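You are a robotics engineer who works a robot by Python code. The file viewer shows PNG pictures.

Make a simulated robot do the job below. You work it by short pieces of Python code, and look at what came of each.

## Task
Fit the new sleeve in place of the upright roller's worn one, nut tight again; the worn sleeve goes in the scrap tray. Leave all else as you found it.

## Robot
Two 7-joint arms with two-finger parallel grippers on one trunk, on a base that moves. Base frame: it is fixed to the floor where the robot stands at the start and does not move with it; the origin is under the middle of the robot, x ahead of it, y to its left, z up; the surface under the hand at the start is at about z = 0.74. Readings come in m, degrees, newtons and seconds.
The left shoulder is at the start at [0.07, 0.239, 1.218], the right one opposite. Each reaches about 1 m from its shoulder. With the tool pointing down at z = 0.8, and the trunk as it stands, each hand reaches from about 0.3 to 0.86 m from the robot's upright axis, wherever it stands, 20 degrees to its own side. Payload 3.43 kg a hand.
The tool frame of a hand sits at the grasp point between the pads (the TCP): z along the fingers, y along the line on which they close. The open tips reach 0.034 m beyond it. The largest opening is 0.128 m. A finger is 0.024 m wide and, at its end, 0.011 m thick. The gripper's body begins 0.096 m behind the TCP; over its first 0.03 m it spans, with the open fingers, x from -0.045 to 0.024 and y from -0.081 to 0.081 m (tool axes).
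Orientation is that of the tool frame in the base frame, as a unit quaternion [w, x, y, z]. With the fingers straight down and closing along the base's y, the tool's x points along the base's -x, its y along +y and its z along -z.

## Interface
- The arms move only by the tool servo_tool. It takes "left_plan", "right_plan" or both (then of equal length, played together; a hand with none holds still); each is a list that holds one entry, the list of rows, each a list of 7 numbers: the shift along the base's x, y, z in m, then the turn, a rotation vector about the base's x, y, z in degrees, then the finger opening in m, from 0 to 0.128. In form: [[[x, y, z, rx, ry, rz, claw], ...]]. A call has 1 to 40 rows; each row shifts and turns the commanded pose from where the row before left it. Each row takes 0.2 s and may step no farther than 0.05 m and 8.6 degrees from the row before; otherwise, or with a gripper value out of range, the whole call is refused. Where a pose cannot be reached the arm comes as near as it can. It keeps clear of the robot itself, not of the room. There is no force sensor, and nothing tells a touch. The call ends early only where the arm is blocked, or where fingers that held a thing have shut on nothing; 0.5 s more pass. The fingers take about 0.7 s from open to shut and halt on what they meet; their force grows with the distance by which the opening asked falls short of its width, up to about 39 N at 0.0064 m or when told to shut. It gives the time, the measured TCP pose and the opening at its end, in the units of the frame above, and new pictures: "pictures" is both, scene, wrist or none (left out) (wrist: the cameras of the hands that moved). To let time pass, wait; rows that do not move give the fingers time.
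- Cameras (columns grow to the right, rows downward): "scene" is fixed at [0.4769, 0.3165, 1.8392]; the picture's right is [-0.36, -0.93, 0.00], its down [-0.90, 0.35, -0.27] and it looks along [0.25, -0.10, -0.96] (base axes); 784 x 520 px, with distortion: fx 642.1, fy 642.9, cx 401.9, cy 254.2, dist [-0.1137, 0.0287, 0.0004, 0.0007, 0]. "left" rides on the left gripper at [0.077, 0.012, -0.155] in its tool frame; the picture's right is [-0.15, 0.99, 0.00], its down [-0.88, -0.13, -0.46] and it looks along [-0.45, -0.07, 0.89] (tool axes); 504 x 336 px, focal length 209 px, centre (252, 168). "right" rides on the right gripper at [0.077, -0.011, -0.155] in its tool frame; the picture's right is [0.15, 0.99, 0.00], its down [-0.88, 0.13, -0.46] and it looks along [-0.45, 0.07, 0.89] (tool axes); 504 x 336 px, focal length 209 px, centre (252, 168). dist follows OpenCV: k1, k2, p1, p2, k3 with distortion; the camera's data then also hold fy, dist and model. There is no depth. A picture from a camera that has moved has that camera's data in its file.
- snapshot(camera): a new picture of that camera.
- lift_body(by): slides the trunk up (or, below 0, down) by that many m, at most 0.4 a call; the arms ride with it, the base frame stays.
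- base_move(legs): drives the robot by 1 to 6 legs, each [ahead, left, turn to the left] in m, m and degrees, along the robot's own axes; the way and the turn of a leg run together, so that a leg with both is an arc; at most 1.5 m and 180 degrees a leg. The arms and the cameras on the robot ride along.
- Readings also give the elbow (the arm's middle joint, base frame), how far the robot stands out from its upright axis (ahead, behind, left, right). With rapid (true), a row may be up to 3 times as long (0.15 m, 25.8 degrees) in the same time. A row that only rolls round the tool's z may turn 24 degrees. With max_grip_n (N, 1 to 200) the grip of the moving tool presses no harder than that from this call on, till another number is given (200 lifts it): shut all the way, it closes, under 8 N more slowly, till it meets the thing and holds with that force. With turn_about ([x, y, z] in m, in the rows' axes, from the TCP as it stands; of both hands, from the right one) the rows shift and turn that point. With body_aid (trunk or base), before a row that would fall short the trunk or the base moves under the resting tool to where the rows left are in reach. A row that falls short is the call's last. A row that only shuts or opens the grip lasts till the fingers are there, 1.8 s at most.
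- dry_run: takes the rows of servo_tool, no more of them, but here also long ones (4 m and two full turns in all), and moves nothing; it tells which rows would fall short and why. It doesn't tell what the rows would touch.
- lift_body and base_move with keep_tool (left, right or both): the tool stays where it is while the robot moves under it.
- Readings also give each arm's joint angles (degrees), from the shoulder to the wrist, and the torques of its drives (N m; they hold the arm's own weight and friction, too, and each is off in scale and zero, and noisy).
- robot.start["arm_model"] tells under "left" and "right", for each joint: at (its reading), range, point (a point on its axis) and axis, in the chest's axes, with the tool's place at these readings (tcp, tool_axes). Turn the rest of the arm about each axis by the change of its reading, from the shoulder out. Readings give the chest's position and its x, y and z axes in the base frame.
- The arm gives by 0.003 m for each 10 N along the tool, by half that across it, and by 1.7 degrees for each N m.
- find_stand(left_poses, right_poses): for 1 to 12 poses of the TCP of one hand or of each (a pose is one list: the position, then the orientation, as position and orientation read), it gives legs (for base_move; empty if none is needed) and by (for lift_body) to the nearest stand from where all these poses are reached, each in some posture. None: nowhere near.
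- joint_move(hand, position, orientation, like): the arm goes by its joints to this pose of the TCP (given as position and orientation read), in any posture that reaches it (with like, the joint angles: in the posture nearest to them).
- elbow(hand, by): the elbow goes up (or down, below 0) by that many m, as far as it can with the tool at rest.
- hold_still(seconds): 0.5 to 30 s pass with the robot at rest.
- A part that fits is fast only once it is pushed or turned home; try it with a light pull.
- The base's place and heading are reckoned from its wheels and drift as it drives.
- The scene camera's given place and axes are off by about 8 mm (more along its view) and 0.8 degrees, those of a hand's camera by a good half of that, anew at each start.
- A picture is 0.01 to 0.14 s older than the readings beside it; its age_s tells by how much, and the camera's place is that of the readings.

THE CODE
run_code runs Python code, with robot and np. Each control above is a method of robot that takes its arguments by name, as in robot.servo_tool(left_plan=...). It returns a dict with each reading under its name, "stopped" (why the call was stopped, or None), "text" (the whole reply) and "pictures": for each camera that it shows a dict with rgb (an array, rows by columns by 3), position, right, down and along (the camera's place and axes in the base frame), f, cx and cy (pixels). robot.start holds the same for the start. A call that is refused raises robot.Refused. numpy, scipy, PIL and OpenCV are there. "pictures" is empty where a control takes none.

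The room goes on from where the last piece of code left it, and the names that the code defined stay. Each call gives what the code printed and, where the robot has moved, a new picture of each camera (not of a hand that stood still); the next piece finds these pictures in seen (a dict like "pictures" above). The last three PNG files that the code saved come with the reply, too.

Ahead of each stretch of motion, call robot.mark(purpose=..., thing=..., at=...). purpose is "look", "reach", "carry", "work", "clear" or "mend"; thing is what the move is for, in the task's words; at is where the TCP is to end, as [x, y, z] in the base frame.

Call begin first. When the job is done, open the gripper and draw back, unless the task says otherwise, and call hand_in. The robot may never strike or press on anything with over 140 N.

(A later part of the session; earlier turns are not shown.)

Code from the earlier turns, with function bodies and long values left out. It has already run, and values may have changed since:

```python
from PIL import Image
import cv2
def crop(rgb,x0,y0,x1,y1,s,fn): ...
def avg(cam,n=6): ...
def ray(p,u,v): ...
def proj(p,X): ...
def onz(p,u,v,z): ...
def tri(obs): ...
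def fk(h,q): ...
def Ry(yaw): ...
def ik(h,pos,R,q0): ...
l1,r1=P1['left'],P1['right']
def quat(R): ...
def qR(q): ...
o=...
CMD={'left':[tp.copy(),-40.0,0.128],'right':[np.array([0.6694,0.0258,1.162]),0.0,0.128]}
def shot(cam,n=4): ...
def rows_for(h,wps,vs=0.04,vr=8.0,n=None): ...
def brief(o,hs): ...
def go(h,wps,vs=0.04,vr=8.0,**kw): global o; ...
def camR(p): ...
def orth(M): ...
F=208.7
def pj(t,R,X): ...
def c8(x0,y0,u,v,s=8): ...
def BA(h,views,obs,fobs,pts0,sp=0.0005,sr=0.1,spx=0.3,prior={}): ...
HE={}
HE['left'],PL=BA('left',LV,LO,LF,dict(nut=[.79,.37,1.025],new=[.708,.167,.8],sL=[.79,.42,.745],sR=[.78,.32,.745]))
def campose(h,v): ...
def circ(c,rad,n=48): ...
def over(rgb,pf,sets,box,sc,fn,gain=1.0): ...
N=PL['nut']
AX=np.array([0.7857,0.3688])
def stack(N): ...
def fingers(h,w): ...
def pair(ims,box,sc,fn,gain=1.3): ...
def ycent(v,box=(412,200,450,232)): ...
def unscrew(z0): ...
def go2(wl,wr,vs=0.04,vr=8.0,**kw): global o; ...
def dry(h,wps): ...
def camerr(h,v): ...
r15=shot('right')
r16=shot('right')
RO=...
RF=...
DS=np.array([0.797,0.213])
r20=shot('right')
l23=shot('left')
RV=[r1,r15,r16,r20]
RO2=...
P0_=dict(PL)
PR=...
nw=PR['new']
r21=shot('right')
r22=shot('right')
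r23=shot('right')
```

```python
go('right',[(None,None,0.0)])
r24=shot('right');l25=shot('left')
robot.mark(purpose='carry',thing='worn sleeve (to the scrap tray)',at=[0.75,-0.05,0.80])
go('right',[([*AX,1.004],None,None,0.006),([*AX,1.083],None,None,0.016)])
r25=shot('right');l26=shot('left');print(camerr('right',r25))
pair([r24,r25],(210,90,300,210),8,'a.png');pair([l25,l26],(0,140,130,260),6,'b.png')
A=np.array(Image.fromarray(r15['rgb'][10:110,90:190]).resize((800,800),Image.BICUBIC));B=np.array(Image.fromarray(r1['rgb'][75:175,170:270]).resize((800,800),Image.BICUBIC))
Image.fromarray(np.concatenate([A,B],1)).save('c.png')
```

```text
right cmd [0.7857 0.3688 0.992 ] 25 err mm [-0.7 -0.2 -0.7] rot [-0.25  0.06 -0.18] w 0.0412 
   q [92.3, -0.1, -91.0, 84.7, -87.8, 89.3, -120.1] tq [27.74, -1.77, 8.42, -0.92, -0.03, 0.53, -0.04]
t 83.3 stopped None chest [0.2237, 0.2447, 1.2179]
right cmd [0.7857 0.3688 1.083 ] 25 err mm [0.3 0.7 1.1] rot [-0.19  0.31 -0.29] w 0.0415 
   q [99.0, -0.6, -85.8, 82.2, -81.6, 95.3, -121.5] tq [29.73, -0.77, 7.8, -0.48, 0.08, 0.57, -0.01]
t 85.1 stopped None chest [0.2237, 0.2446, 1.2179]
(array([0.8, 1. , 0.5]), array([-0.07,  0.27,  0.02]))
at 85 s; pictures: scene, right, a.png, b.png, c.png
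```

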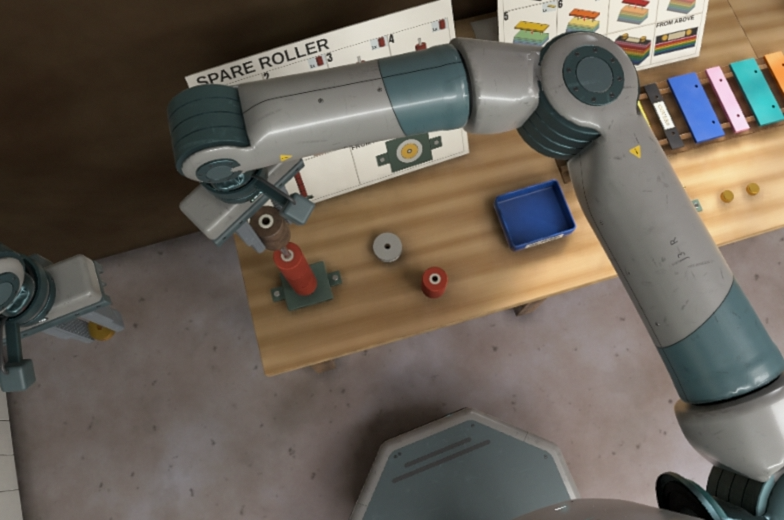

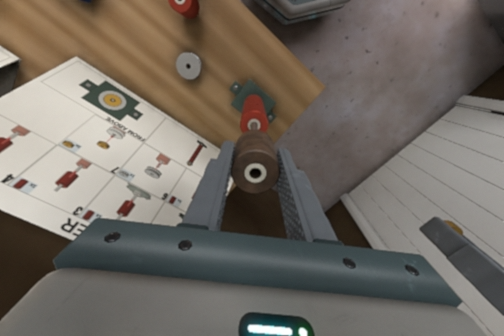

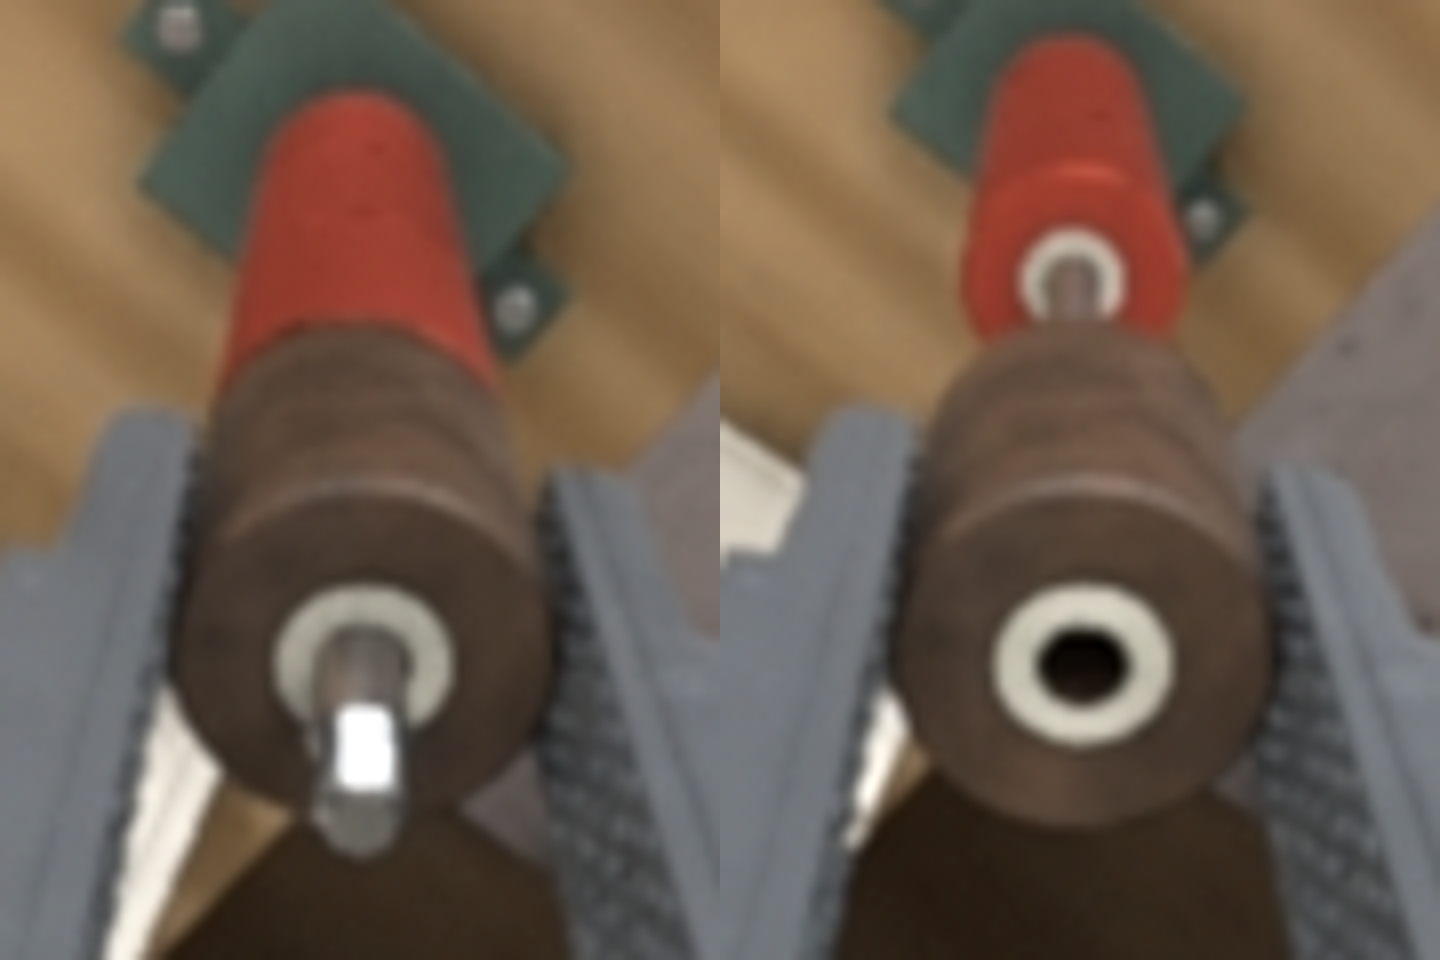

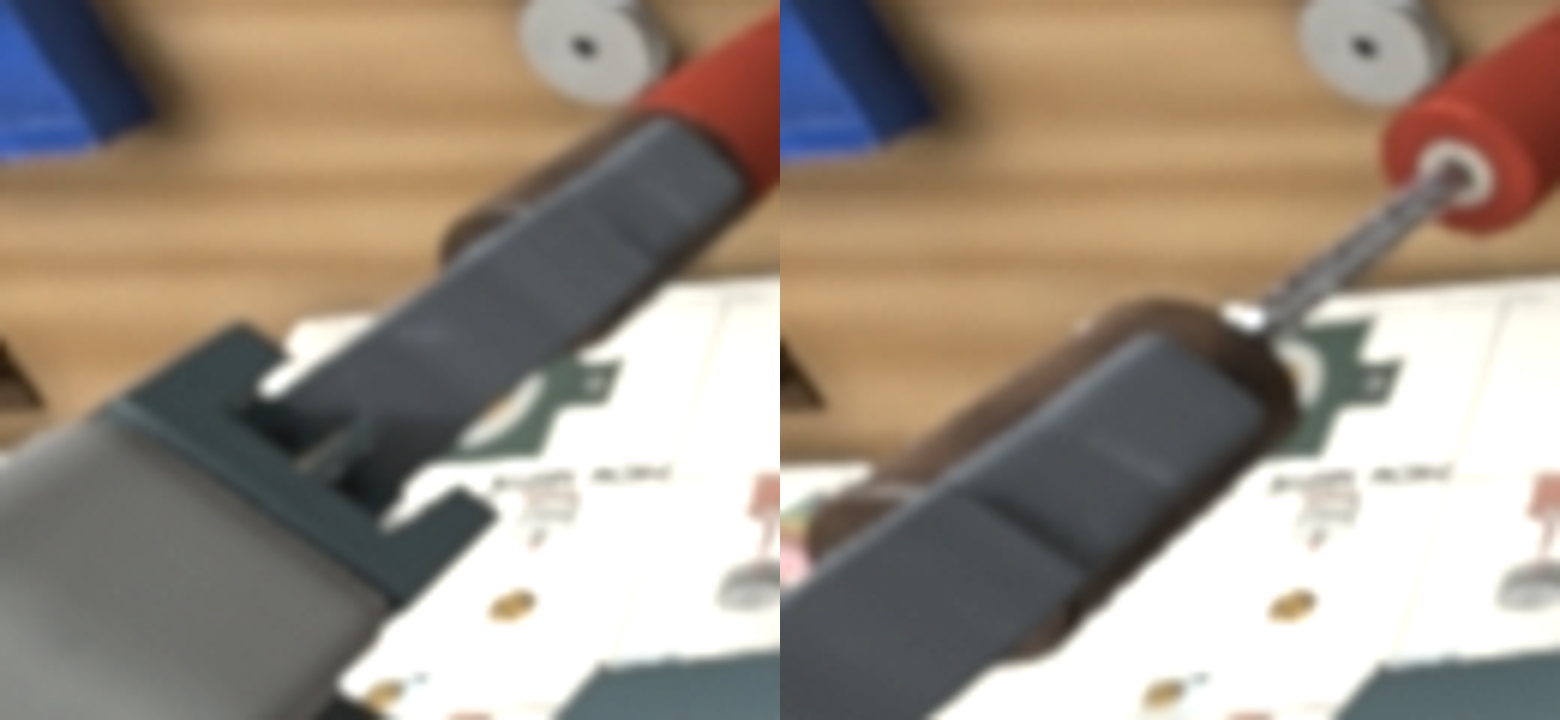

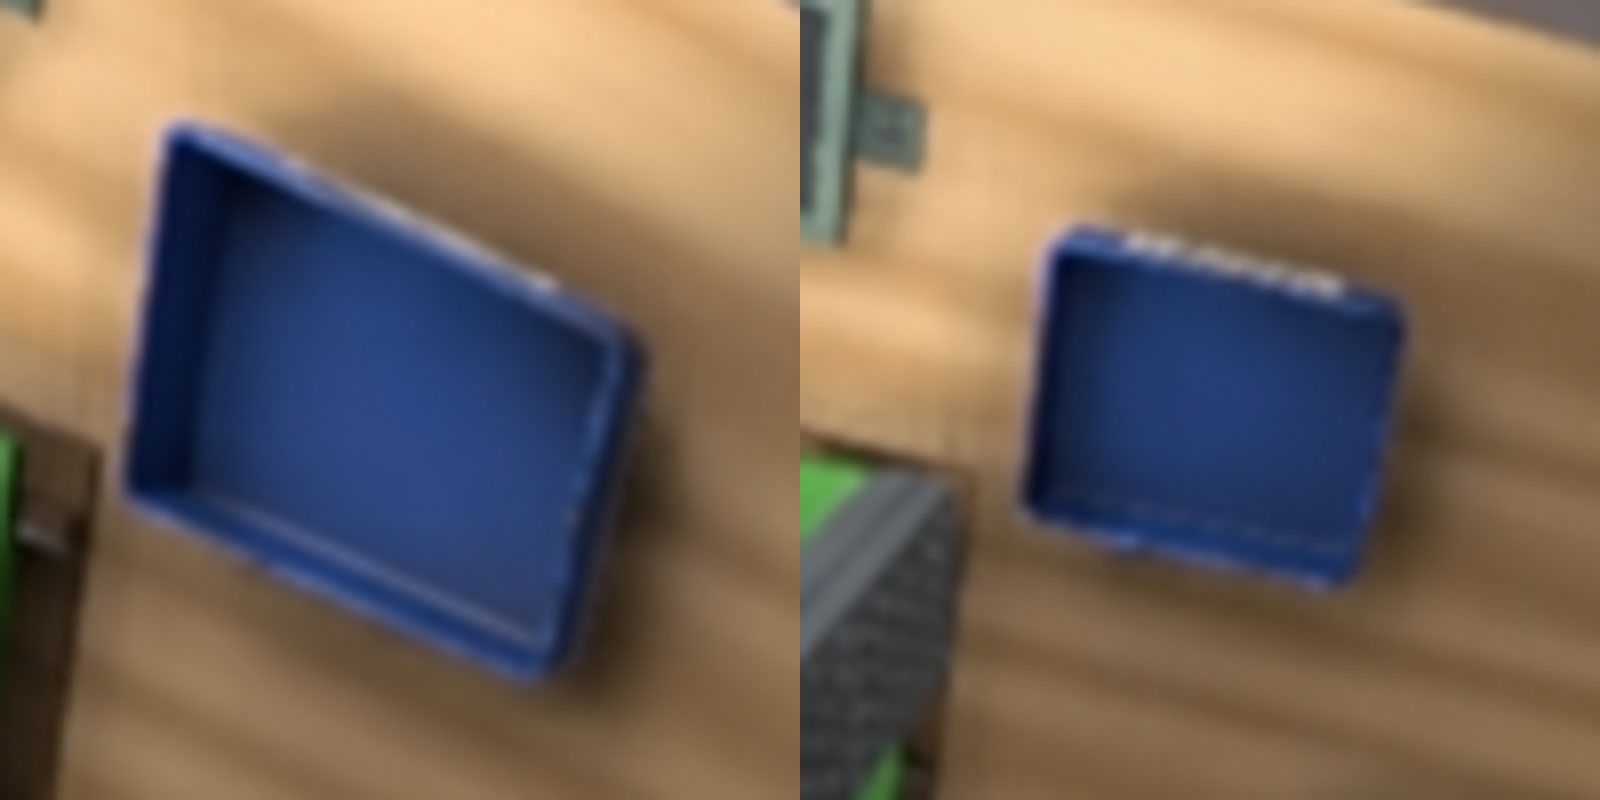

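```python
def asP(h,v):
    t,R=campose(h,v);return dict(position=t,right=R[:,0],down=R[:,1],along=R[:,2],f=F,cx=252,cy=168)
pa,pb=asP('right',r15),asP('right',r1)
cs=[tri([(pa,*c8(90,10,*a)),(pb,*c8(170,75,b[0]-800,b[1]))]) for a,b in (((168,120),(1048,243)),((618,338),(1405,315)),((545,683),(1345,590)),((127,497),(1020,518)))]
for c in cs: print(c)
TR=np.mean([c[0] for c in cs],0)[:2];print(TR)
assert np.linalg.norm(TR-[0.755,-0.05])<0.025
go('right',[([0.785,0.355,1.092],None,None,0.02),([0.778,0.27,1.088],18,None,0.035),([0.765,0.08,0.99],3,None,0.045),([TR[0],TR[1]+0.025,0.90],-4,None,0.04),([*TR,0.86],-5,None,0.03),([*TR,0.812],None,None,0.02)])
r26=shot('right');print(camerr('right',r26))
crop(r26['rgb'],130,40,380,240,5,'a.png')
```

```text
(array([ 0.7047, -0.1059,  0.7646]), [0.0008, 0.0008])
(array([0.7118, 0.0103, 0.7633]), [0.0005, 0.0005])
(array([0.8114, 0.0029, 0.7566]), [0.0017, 0.0017])
(array([ 0.8005, -0.1126,  0.7617]), [0.0008, 0.0008])
[ 0.7571 -0.0513]
right cmd [ 0.7571 -0.0513  0.812 ] -5 err mm [-0.2 -0.3  0.9] rot [-0.11  0.   -0.04] w 0.0415 
   q [76.1, 52.3, -98.2, 110.4, -105.4, 75.2, -114.3] tq [22.64, 0.84, 7.89, 2.3, 0.06, 0.51, 0.15]
t 89.7 stopped None chest [0.2236, 0.2424, 1.2184]
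(array([-1.7, -0.7,  0.2]), array([-0.03, -0.07,  0.16]))
at 90 s; pictures: scene, right, a.png
```

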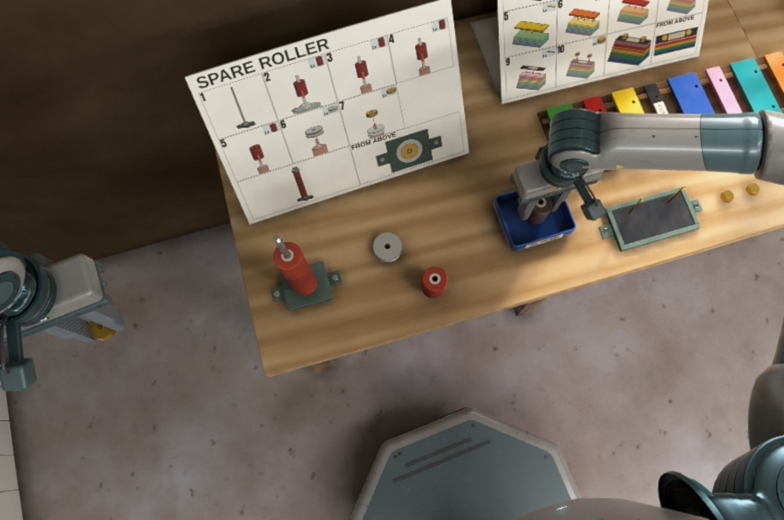

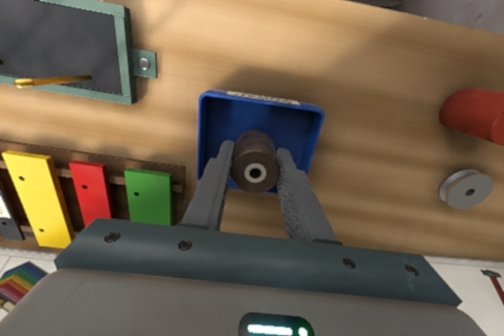

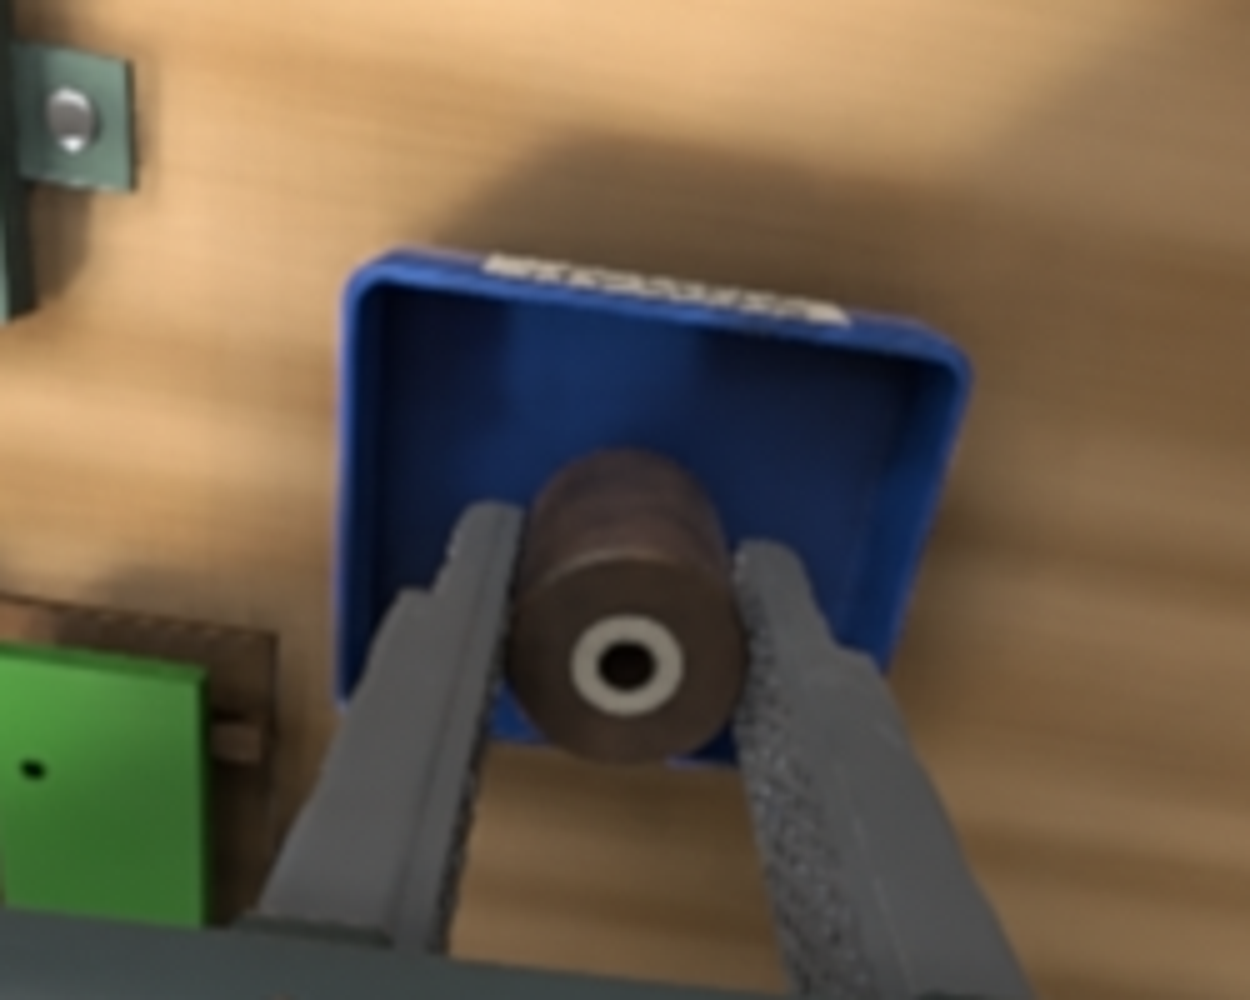

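```python
src=np.float32([c8(130,40,*p,5)-0.5 for p in ((860,332),(476,274),(484,249),(848,300))])
M=cv2.getPerspectiveTransform(src,np.float32([[0,0],[600,0],[600,180],[0,180]]))
Image.fromarray(cv2.warpPerspective(r26['rgb'],M,(600,180),flags=cv2.INTER_CUBIC)).save('a.png')
go('right',[([*TR,0.7952],None,None,0.005)])
r27=shot('right');print(camerr('right',r27));pair([r26,r27],(205,105,305,200),8,'b.png')
```

```text
right cmd [ 0.7571 -0.0513  0.7952] -5 err mm [ 0.6 -0.7  3.9] rot [-0.11  0.12 -0.04] w 0.0413 
   q [74.8, 51.7, -98.4, 109.0, -106.1, 74.2, -115.0] tq [18.23, 0.17, 4.99, 0.2, -0.34, -0.05, 0.11]
t 90.9 stopped None chest [0.2234, 0.2418, 1.219]
(array([0.1, 0.5, 4.5]), array([-0.03,  0.08,  0.14]))
at 91 s; pictures: scene, right, a.png, b.png
```

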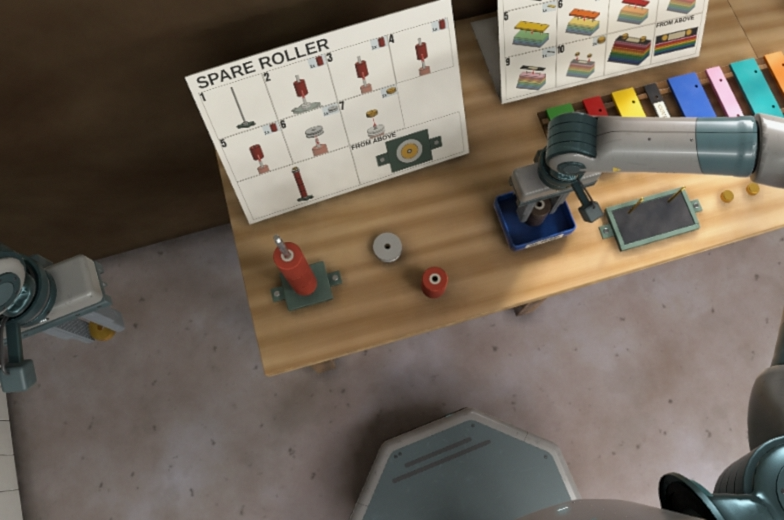

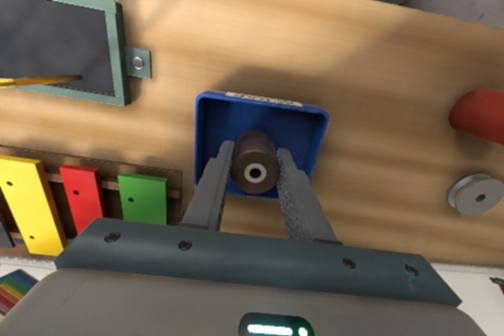

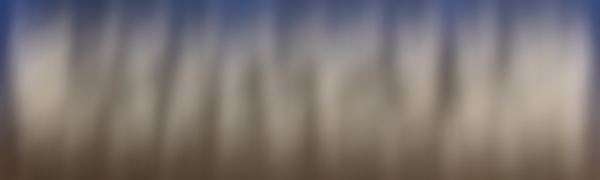

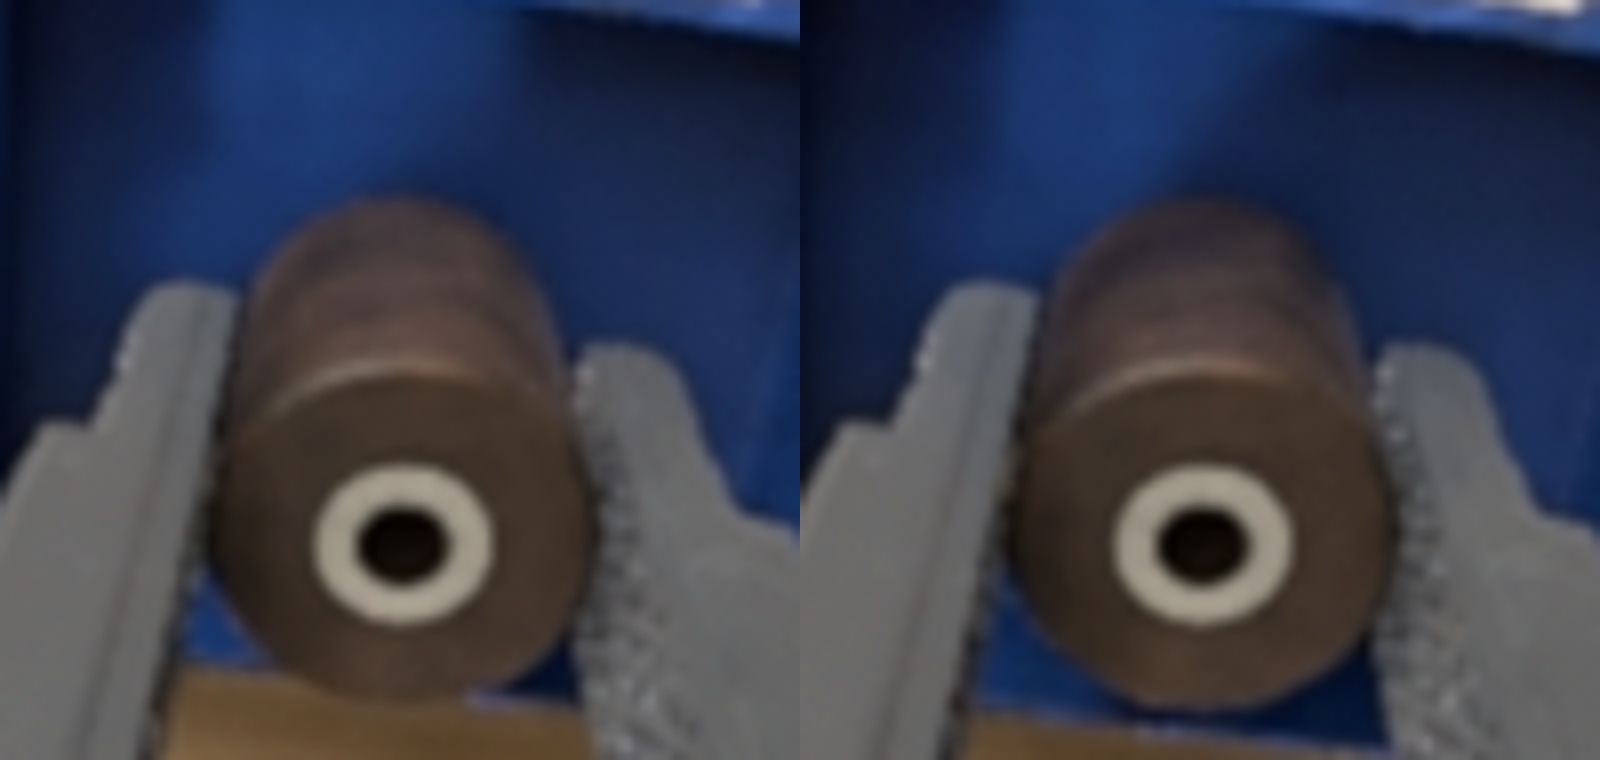

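```python
robot.mark(purpose='clear',thing='worn sleeve',at=[*TR,0.86])
go('right',[([*TR,0.799],None,None),(None,None,0.064)])
NS=PR['new'][:2].copy()
robot.mark(purpose='reach',thing='new sleeve',at=[*NS,0.7945])
go('right',[([*TR,0.85],None,None,0.027),([TR[0]-0.006,TR[1]+0.025,0.872],0,None),([NS[0]+0.005,NS[1]-0.02,0.87],23,None,0.037),([*NS,0.85],25,None,0.02),([*NS,0.806],None,None,0.017)])
r28=shot('right');print(camerr('right',r28))
def ring(v,c0,rad=12):
    """centre of the pale bushing / dark bore, px"""
    x0,y0=int(c0[0])-rad,int(c0[1])-rad
    a=cv2.resize(v['rgb'][y0:y0+2*rad,x0:x0+2*rad,1].astype(np.float32),None,fx=8,fy=8,interpolation=cv2.INTER_CUBIC)
    th=(np.percentile(a,92)+np.percentile(a,30))/2
    cs,_=cv2.findContours((a>th).astype(np.uint8),cv2.RETR_LIST,cv2.CHAIN_APPROX_NONE)
    out=[]
    for c in sorted(cs,key=lambda c:-cv2.contourArea(c))[:2]:
        if len(c)>5:
            (u,w),ax,_=cv2.fitEllipse(c);out.append([x0+(u+.5)/8,y0+(w+.5)/8,ax[0]/8,ax[1]/8])
    return np.array(out)
print('worn ref',ring(r25,(255,173)))
c=ring(r28,pj(*campose('right',r28),[*NS,.7965])[0]);print(c,onz(asP('right',r28),*c[:,:2].mean(0),.7965),NS)
print('worn',onz(asP('right',r25),*ring(r25,(255,173))[:,:2].mean(0),1.085))
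over(r28['rgb'],lambda X:pj(*campose('right',r28),X),[circ([*NS,.7965],.021),circ([*NS,.7965],.009),circ([*NS,.7405],.021)],(200,110,310,210),9,'a.png',1.2)
```

```text
right cmd [ 0.7571 -0.0513  0.799 ] -5 err mm [-0.5  1.7  0.1] rot [-0.1   0.23  0.19] w 0.0644 
   q [74.8, 51.6, -98.4, 108.9, -106.0, 74.2, -115.0] tq [22.82, 1.77, 7.69, 1.83, -0.18, 0.42, 0.12]
t 91.7 stopped None chest [0.2236, 0.2434, 1.2168]
right cmd [0.7042 0.1638 0.806 ] 25 err mm [0.2 0.6 0.9] rot [-0.34 -0.07 -0.4 ] w 0.0644 
   q [75.8, 27.1, -100.9, 114.7, -109.2, 80.2, -114.3] tq [25.81, -0.98, 7.29, 2.76, -0.04, 0.5, 0.21]
t 95.0 stopped None chest [0.2239, 0.2445, 1.2172]
(array([-1.9,  1.5,  1.2]), array([-0.19, -0.03, -0.14]))
worn ref [[255.4031 173.009   19.4636  21.7139]
 [255.4354 173.277   10.5607  12.4331]]
[[258.9065 161.5286  16.7508  26.5966]
 [263.0186 158.2533   1.5103   5.7753]] [0.6961 0.1639 0.7965] [0.7042 0.1638]
worn [0.7859 0.3686 1.085 ]
at 95 s; pictures: scene, right, a.png
```

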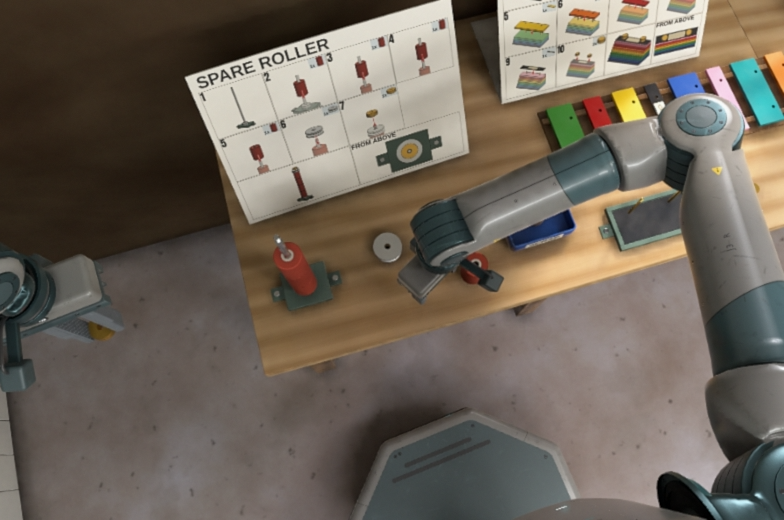

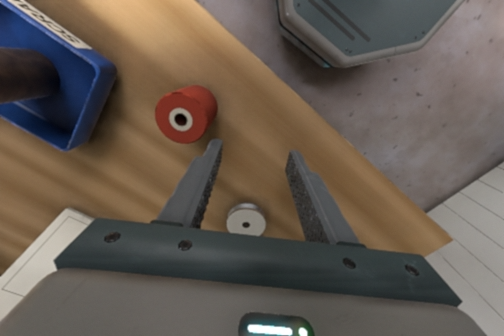

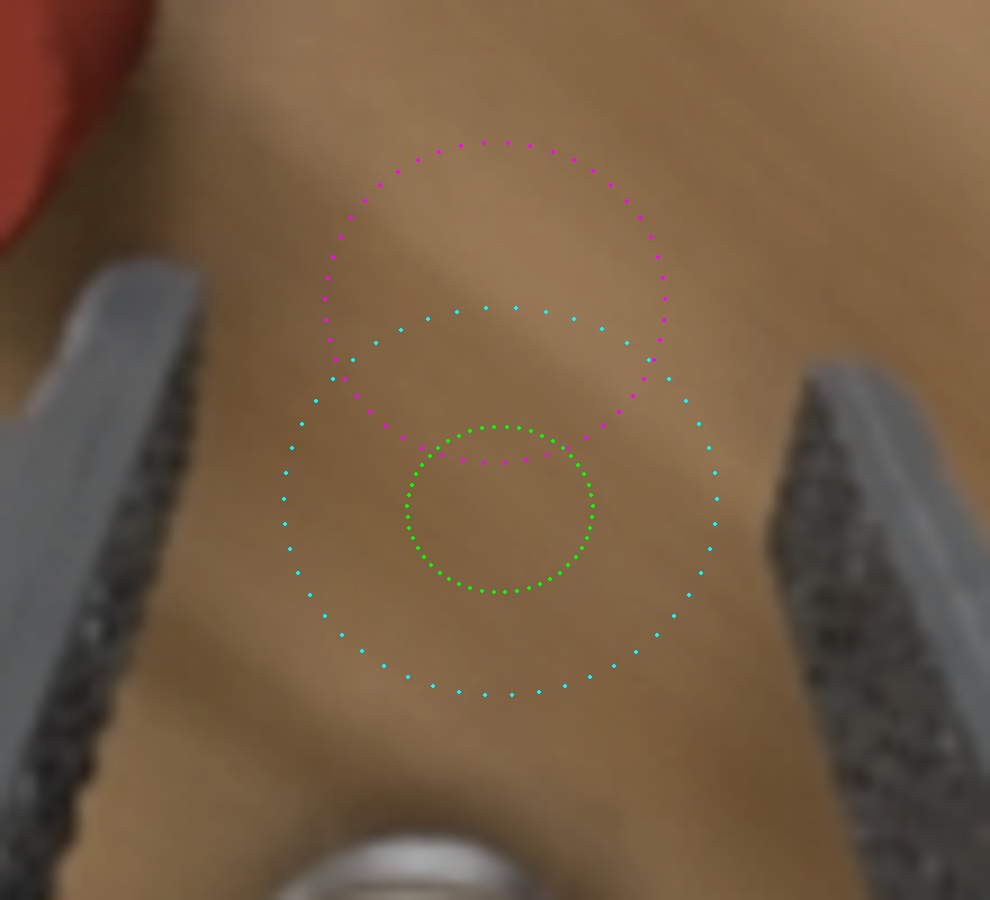

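```python
r29=shot('right');l27=shot('left');s2=avg('scene',2)
for v in (r28,r29):
    c=ring(v,(181,119),15);print(c,onz(asP('right',v),*c[:,:2].mean(0),.7965))
NS2=onz(asP('right',r29),*c[:,:2].mean(0),.7965)[:2]
st=[circ([*NS2,.7965],.021),circ([*NS2,.7965],.009),circ([*NS2,.7405],.021),circ([*DS,.756],.025)]
over(r29['rgb'],lambda X:pj(*campose('right',r29),X),st,(0,0,330,250),4,'a.png',1.2)
over(l27['rgb'],lambda X:pj(*campose('left',l27),X),st,(0,70,180,220),6,'b.png',1.2)
```

```text
[[180.7966 119.492   21.2945  24.8336]
 [180.8425 119.7096  11.8989  14.1213]] [0.7025 0.0918 0.7965]
[[180.7983 119.4881  21.3013  24.8485]
 [180.8406 119.7108  11.8997  14.1075]] [0.7025 0.0918 0.7965]
at 95 s; pictures: a.png, b.png
```

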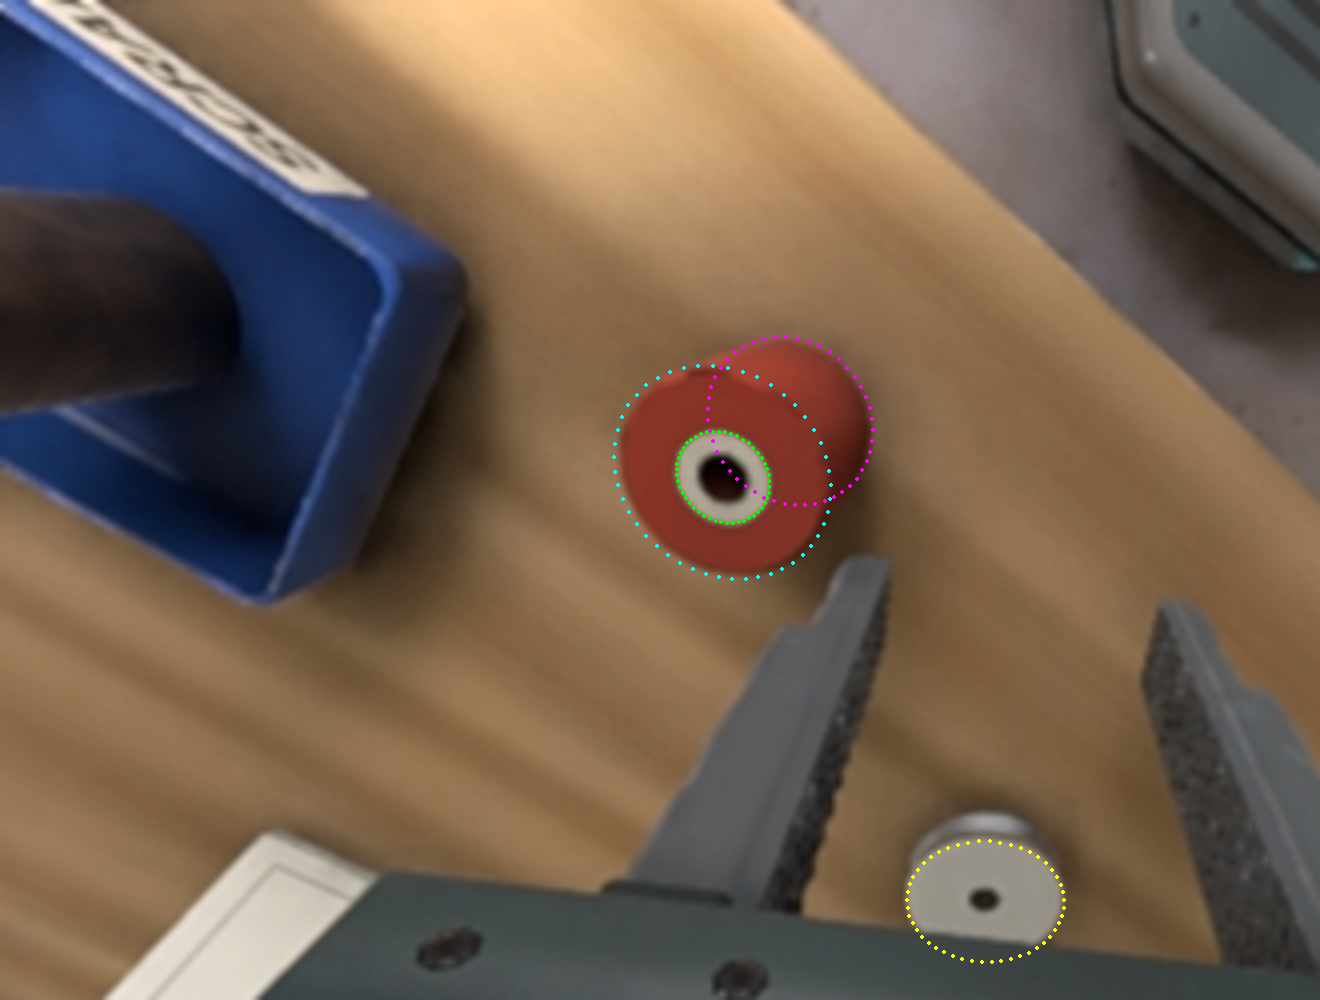

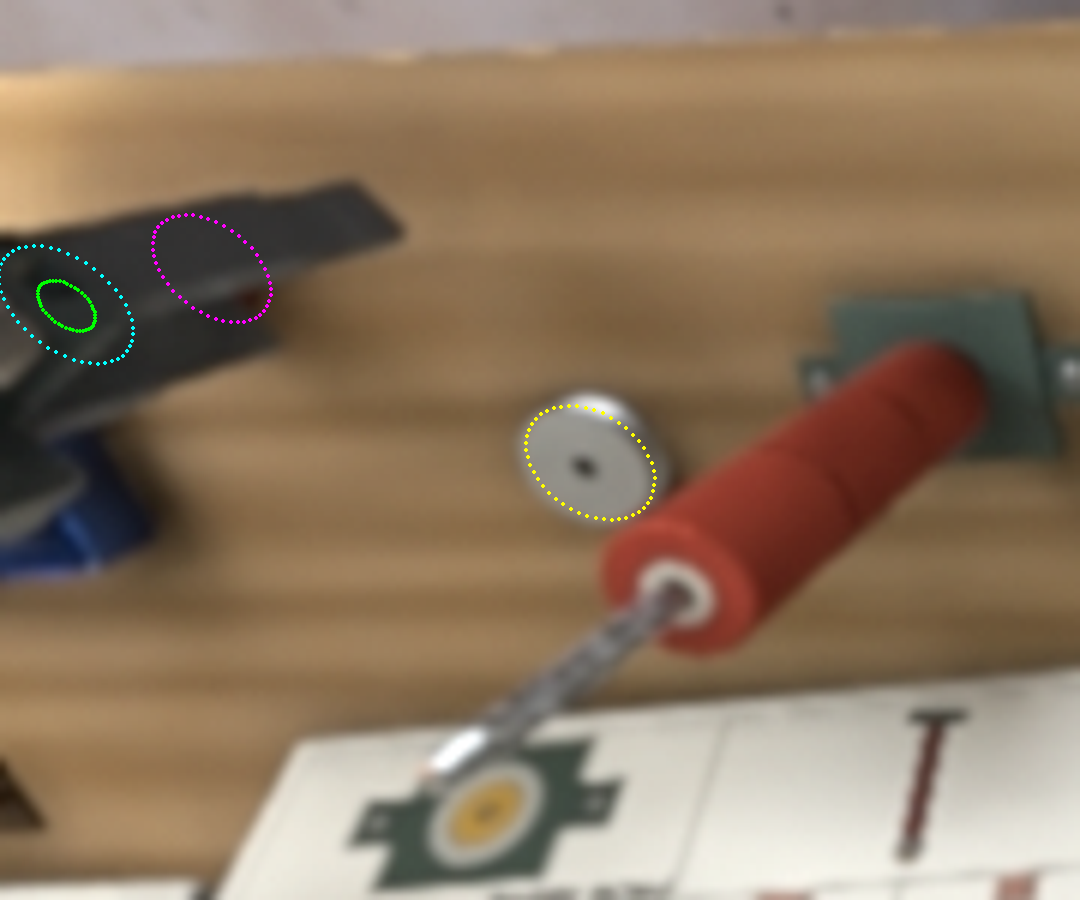

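```python
robot.mark(purpose='mend',thing='new sleeve (found 7 cm from its earlier place)',at=[*NS2,0.7945])
go('right',[([*NS,0.842],None,None,0.02),([NS[0],NS[1]-0.015,0.853],None,None),([*NS2,0.848],None,None,0.02)])
r30=shot('right');print(camerr('right',r30))
c=ring(r30,pj(*campose('right',r30),[*NS2,.7965])[0]);X=onz(asP('right',r30),*c[:,:2].mean(0),.7965);print(c,X)
if np.linalg.norm(X[:2]-NS2)<0.004 and 7<c[1,2]<11:
    NS3=X[:2]
    robot.mark(purpose='reach',thing='new sleeve',at=[*NS3,0.7945])
    go('right',[([*NS3,0.83],None,None,0.02),([*NS3,0.7945],None,None,0.013)])
    r31=shot('right');print(camerr('right',r31))
    c=ring(r31,(255,173));print(c,onz(asP('right',r31),*c[:,:2].mean(0),.7965))
    pair([r23,r31],(205,115,305,210),8,'a.png')
```

```text
right cmd [0.7025 0.0918 0.848 ] 25 err mm [1.3 1.7 1.3] rot [-0.11 -0.02 -0.29] w 0.0644 
   q [79.4, 37.7, -99.1, 121.1, -105.7, 81.3, -119.5] tq [23.79, -0.81, 6.96, 2.06, 0.23, 0.51, 0.03]
t 96.6 stopped None chest [0.2241, 0.2422, 1.218]
(array([0.2, 1.2, 0.7]), array([ 0.1 , -0.06, -0.26]))
[[254.9306 147.4471  16.3702  17.4197]
 [254.9299 147.4875   8.7207   9.6284]] [0.7012 0.0906 0.7965]
right cmd [0.7012 0.0906 0.7945] 25 err mm [ 0.6 -0.5 -0.1] rot [-0.25  0.06 -0.4 ] w 0.0644 
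   q [75.2, 37.0, -102.5, 117.8, -111.2, 77.3, -120.2] tq [22.95, -0.67, 6.85, 2.33, -0.12, 0.31, 0.03]
t 98.0 stopped None chest [0.2252, 0.243, 1.2177]
(array([-0.3, -0.9,  0.1]), array([-0.04,  0.06, -0.27]))
[[256.7604 173.9119  19.5209  21.5515]
 [256.8533 174.1256  10.7457  12.3494]] [0.7014 0.0919 0.7965]
at 98 s; pictures: scene, right, a.png
```

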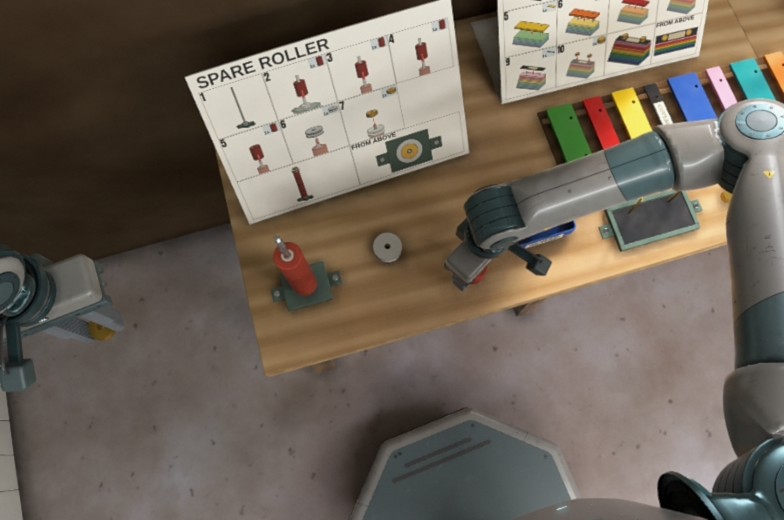

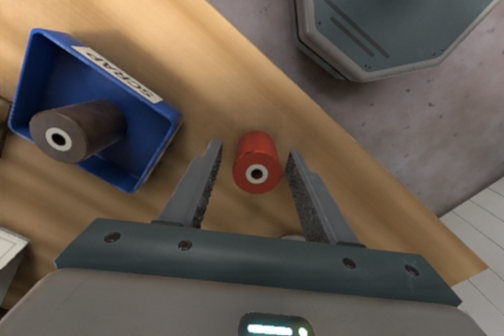

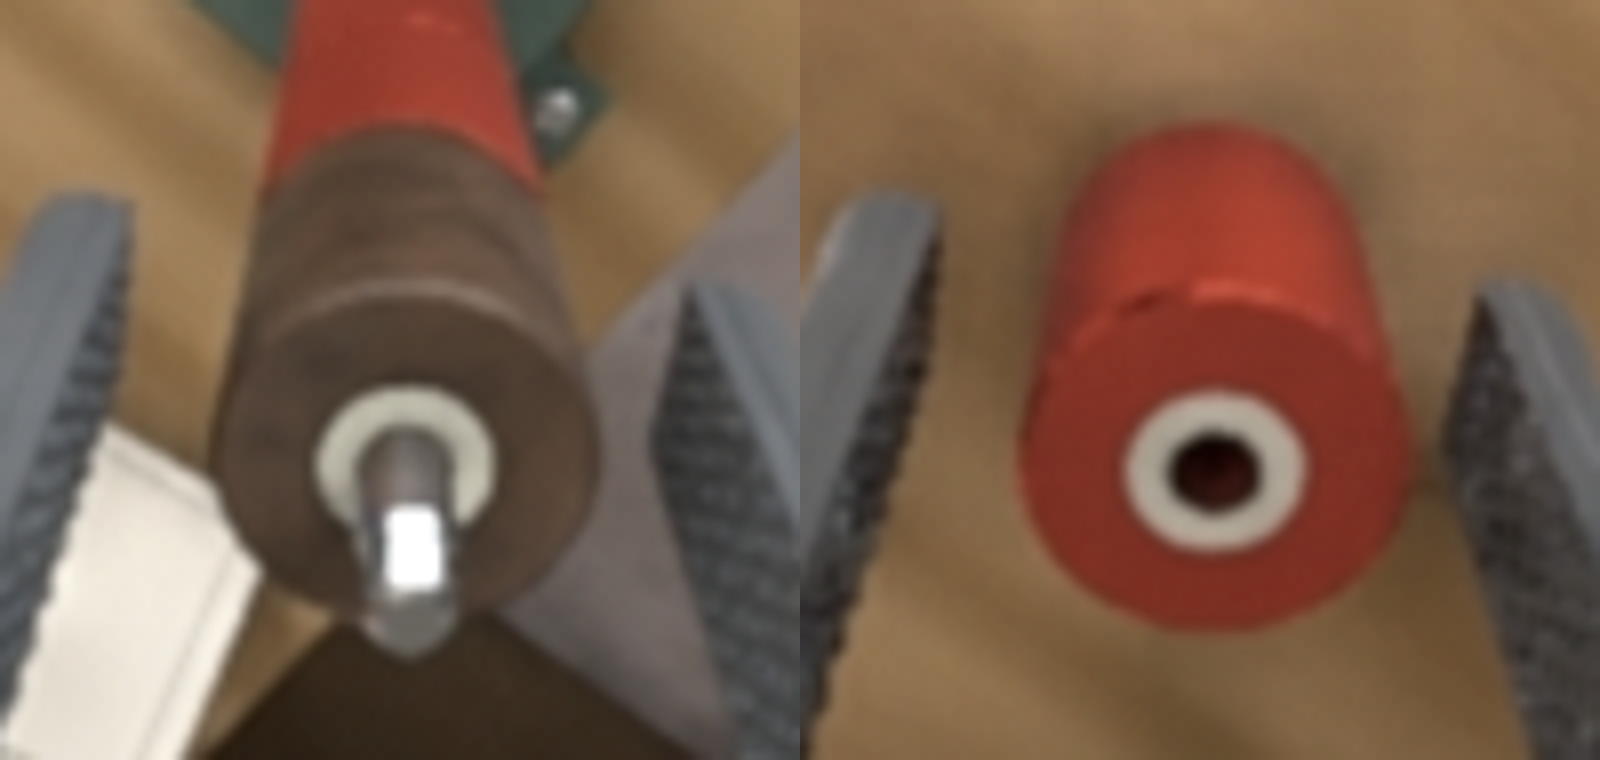

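```python
go('right',[([NS3[0],NS3[1]+0.0006,0.7945],None,0.055),(None,None,0.0)])
r32=shot('right');print(ring(r32,(255,173)))
if 0.039<o['right_width']<0.044:
    robot.mark(purpose='carry',thing='new sleeve (onto the shaft)',at=[*AX,0.992])
    go('right',[([NS3[0],NS3[1]+0.001,0.81],None,None,0.016),([0.705,0.10,0.86],None,None,0.03),([0.755,0.25,1.075],None,None,0.042),([0.770,0.305,1.10],None,None,0.035),([0.783,0.36,1.098],None,None,0.02),([*AX,1.092],None,None),([*AX,1.083],None,None,0.005)])
    r33=shot('right');l28=shot('left');print(camerr('right',r33))
    print(ring(r25,(255,173)),ring(r33,(255,173)))
    pair([r25,r33],(210,90,300,210),8,'a.png');pair([l26,l28],(30,140,130,240),8,'b.png')
```

```text
right cmd [0.7012 0.0912 0.7945] 25 err mm [ 1.4 -0.5 -0.6] rot [-0.16  0.2  -0.29] w 0.041 
   q [75.2, 36.9, -102.4, 117.7, -111.0, 77.3, -120.4] tq [24.15, -1.05, 6.58, 1.9, 0.24, 0.74, 0.19]
t 99.6 stopped None chest [0.2252, 0.2429, 1.2178]
[[255.5149 172.5655  19.5959  21.6769]
 [255.505  172.7532  10.7028  12.5429]]
right cmd [0.7857 0.3688 1.083 ] 25 err mm [ 1.1 -0.7 -0.8] rot [-0.3   0.29 -0.29] w 0.0409 
   q [99.0, -0.4, -85.9, 82.5, -81.6, 95.2, -121.2] tq [28.81, -0.33, 8.0, -0.9, 0.13, 0.51, 0.22]
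t 104.1 stopped None chest [0.2244, 0.2443, 1.2177]
(array([ 0.2, -0.7,  0.3]), array([-0.16,  0.12, -0.2 ]))
[[255.4031 173.009   19.4636  21.7139]
 [255.4354 173.277   10.5607  12.4331]] [[255.505  172.5764  19.648   21.6668]
 [255.5107 172.7481  10.6202  12.543 ]]
at 104 s; pictures: scene, right, a.png, b.png
```

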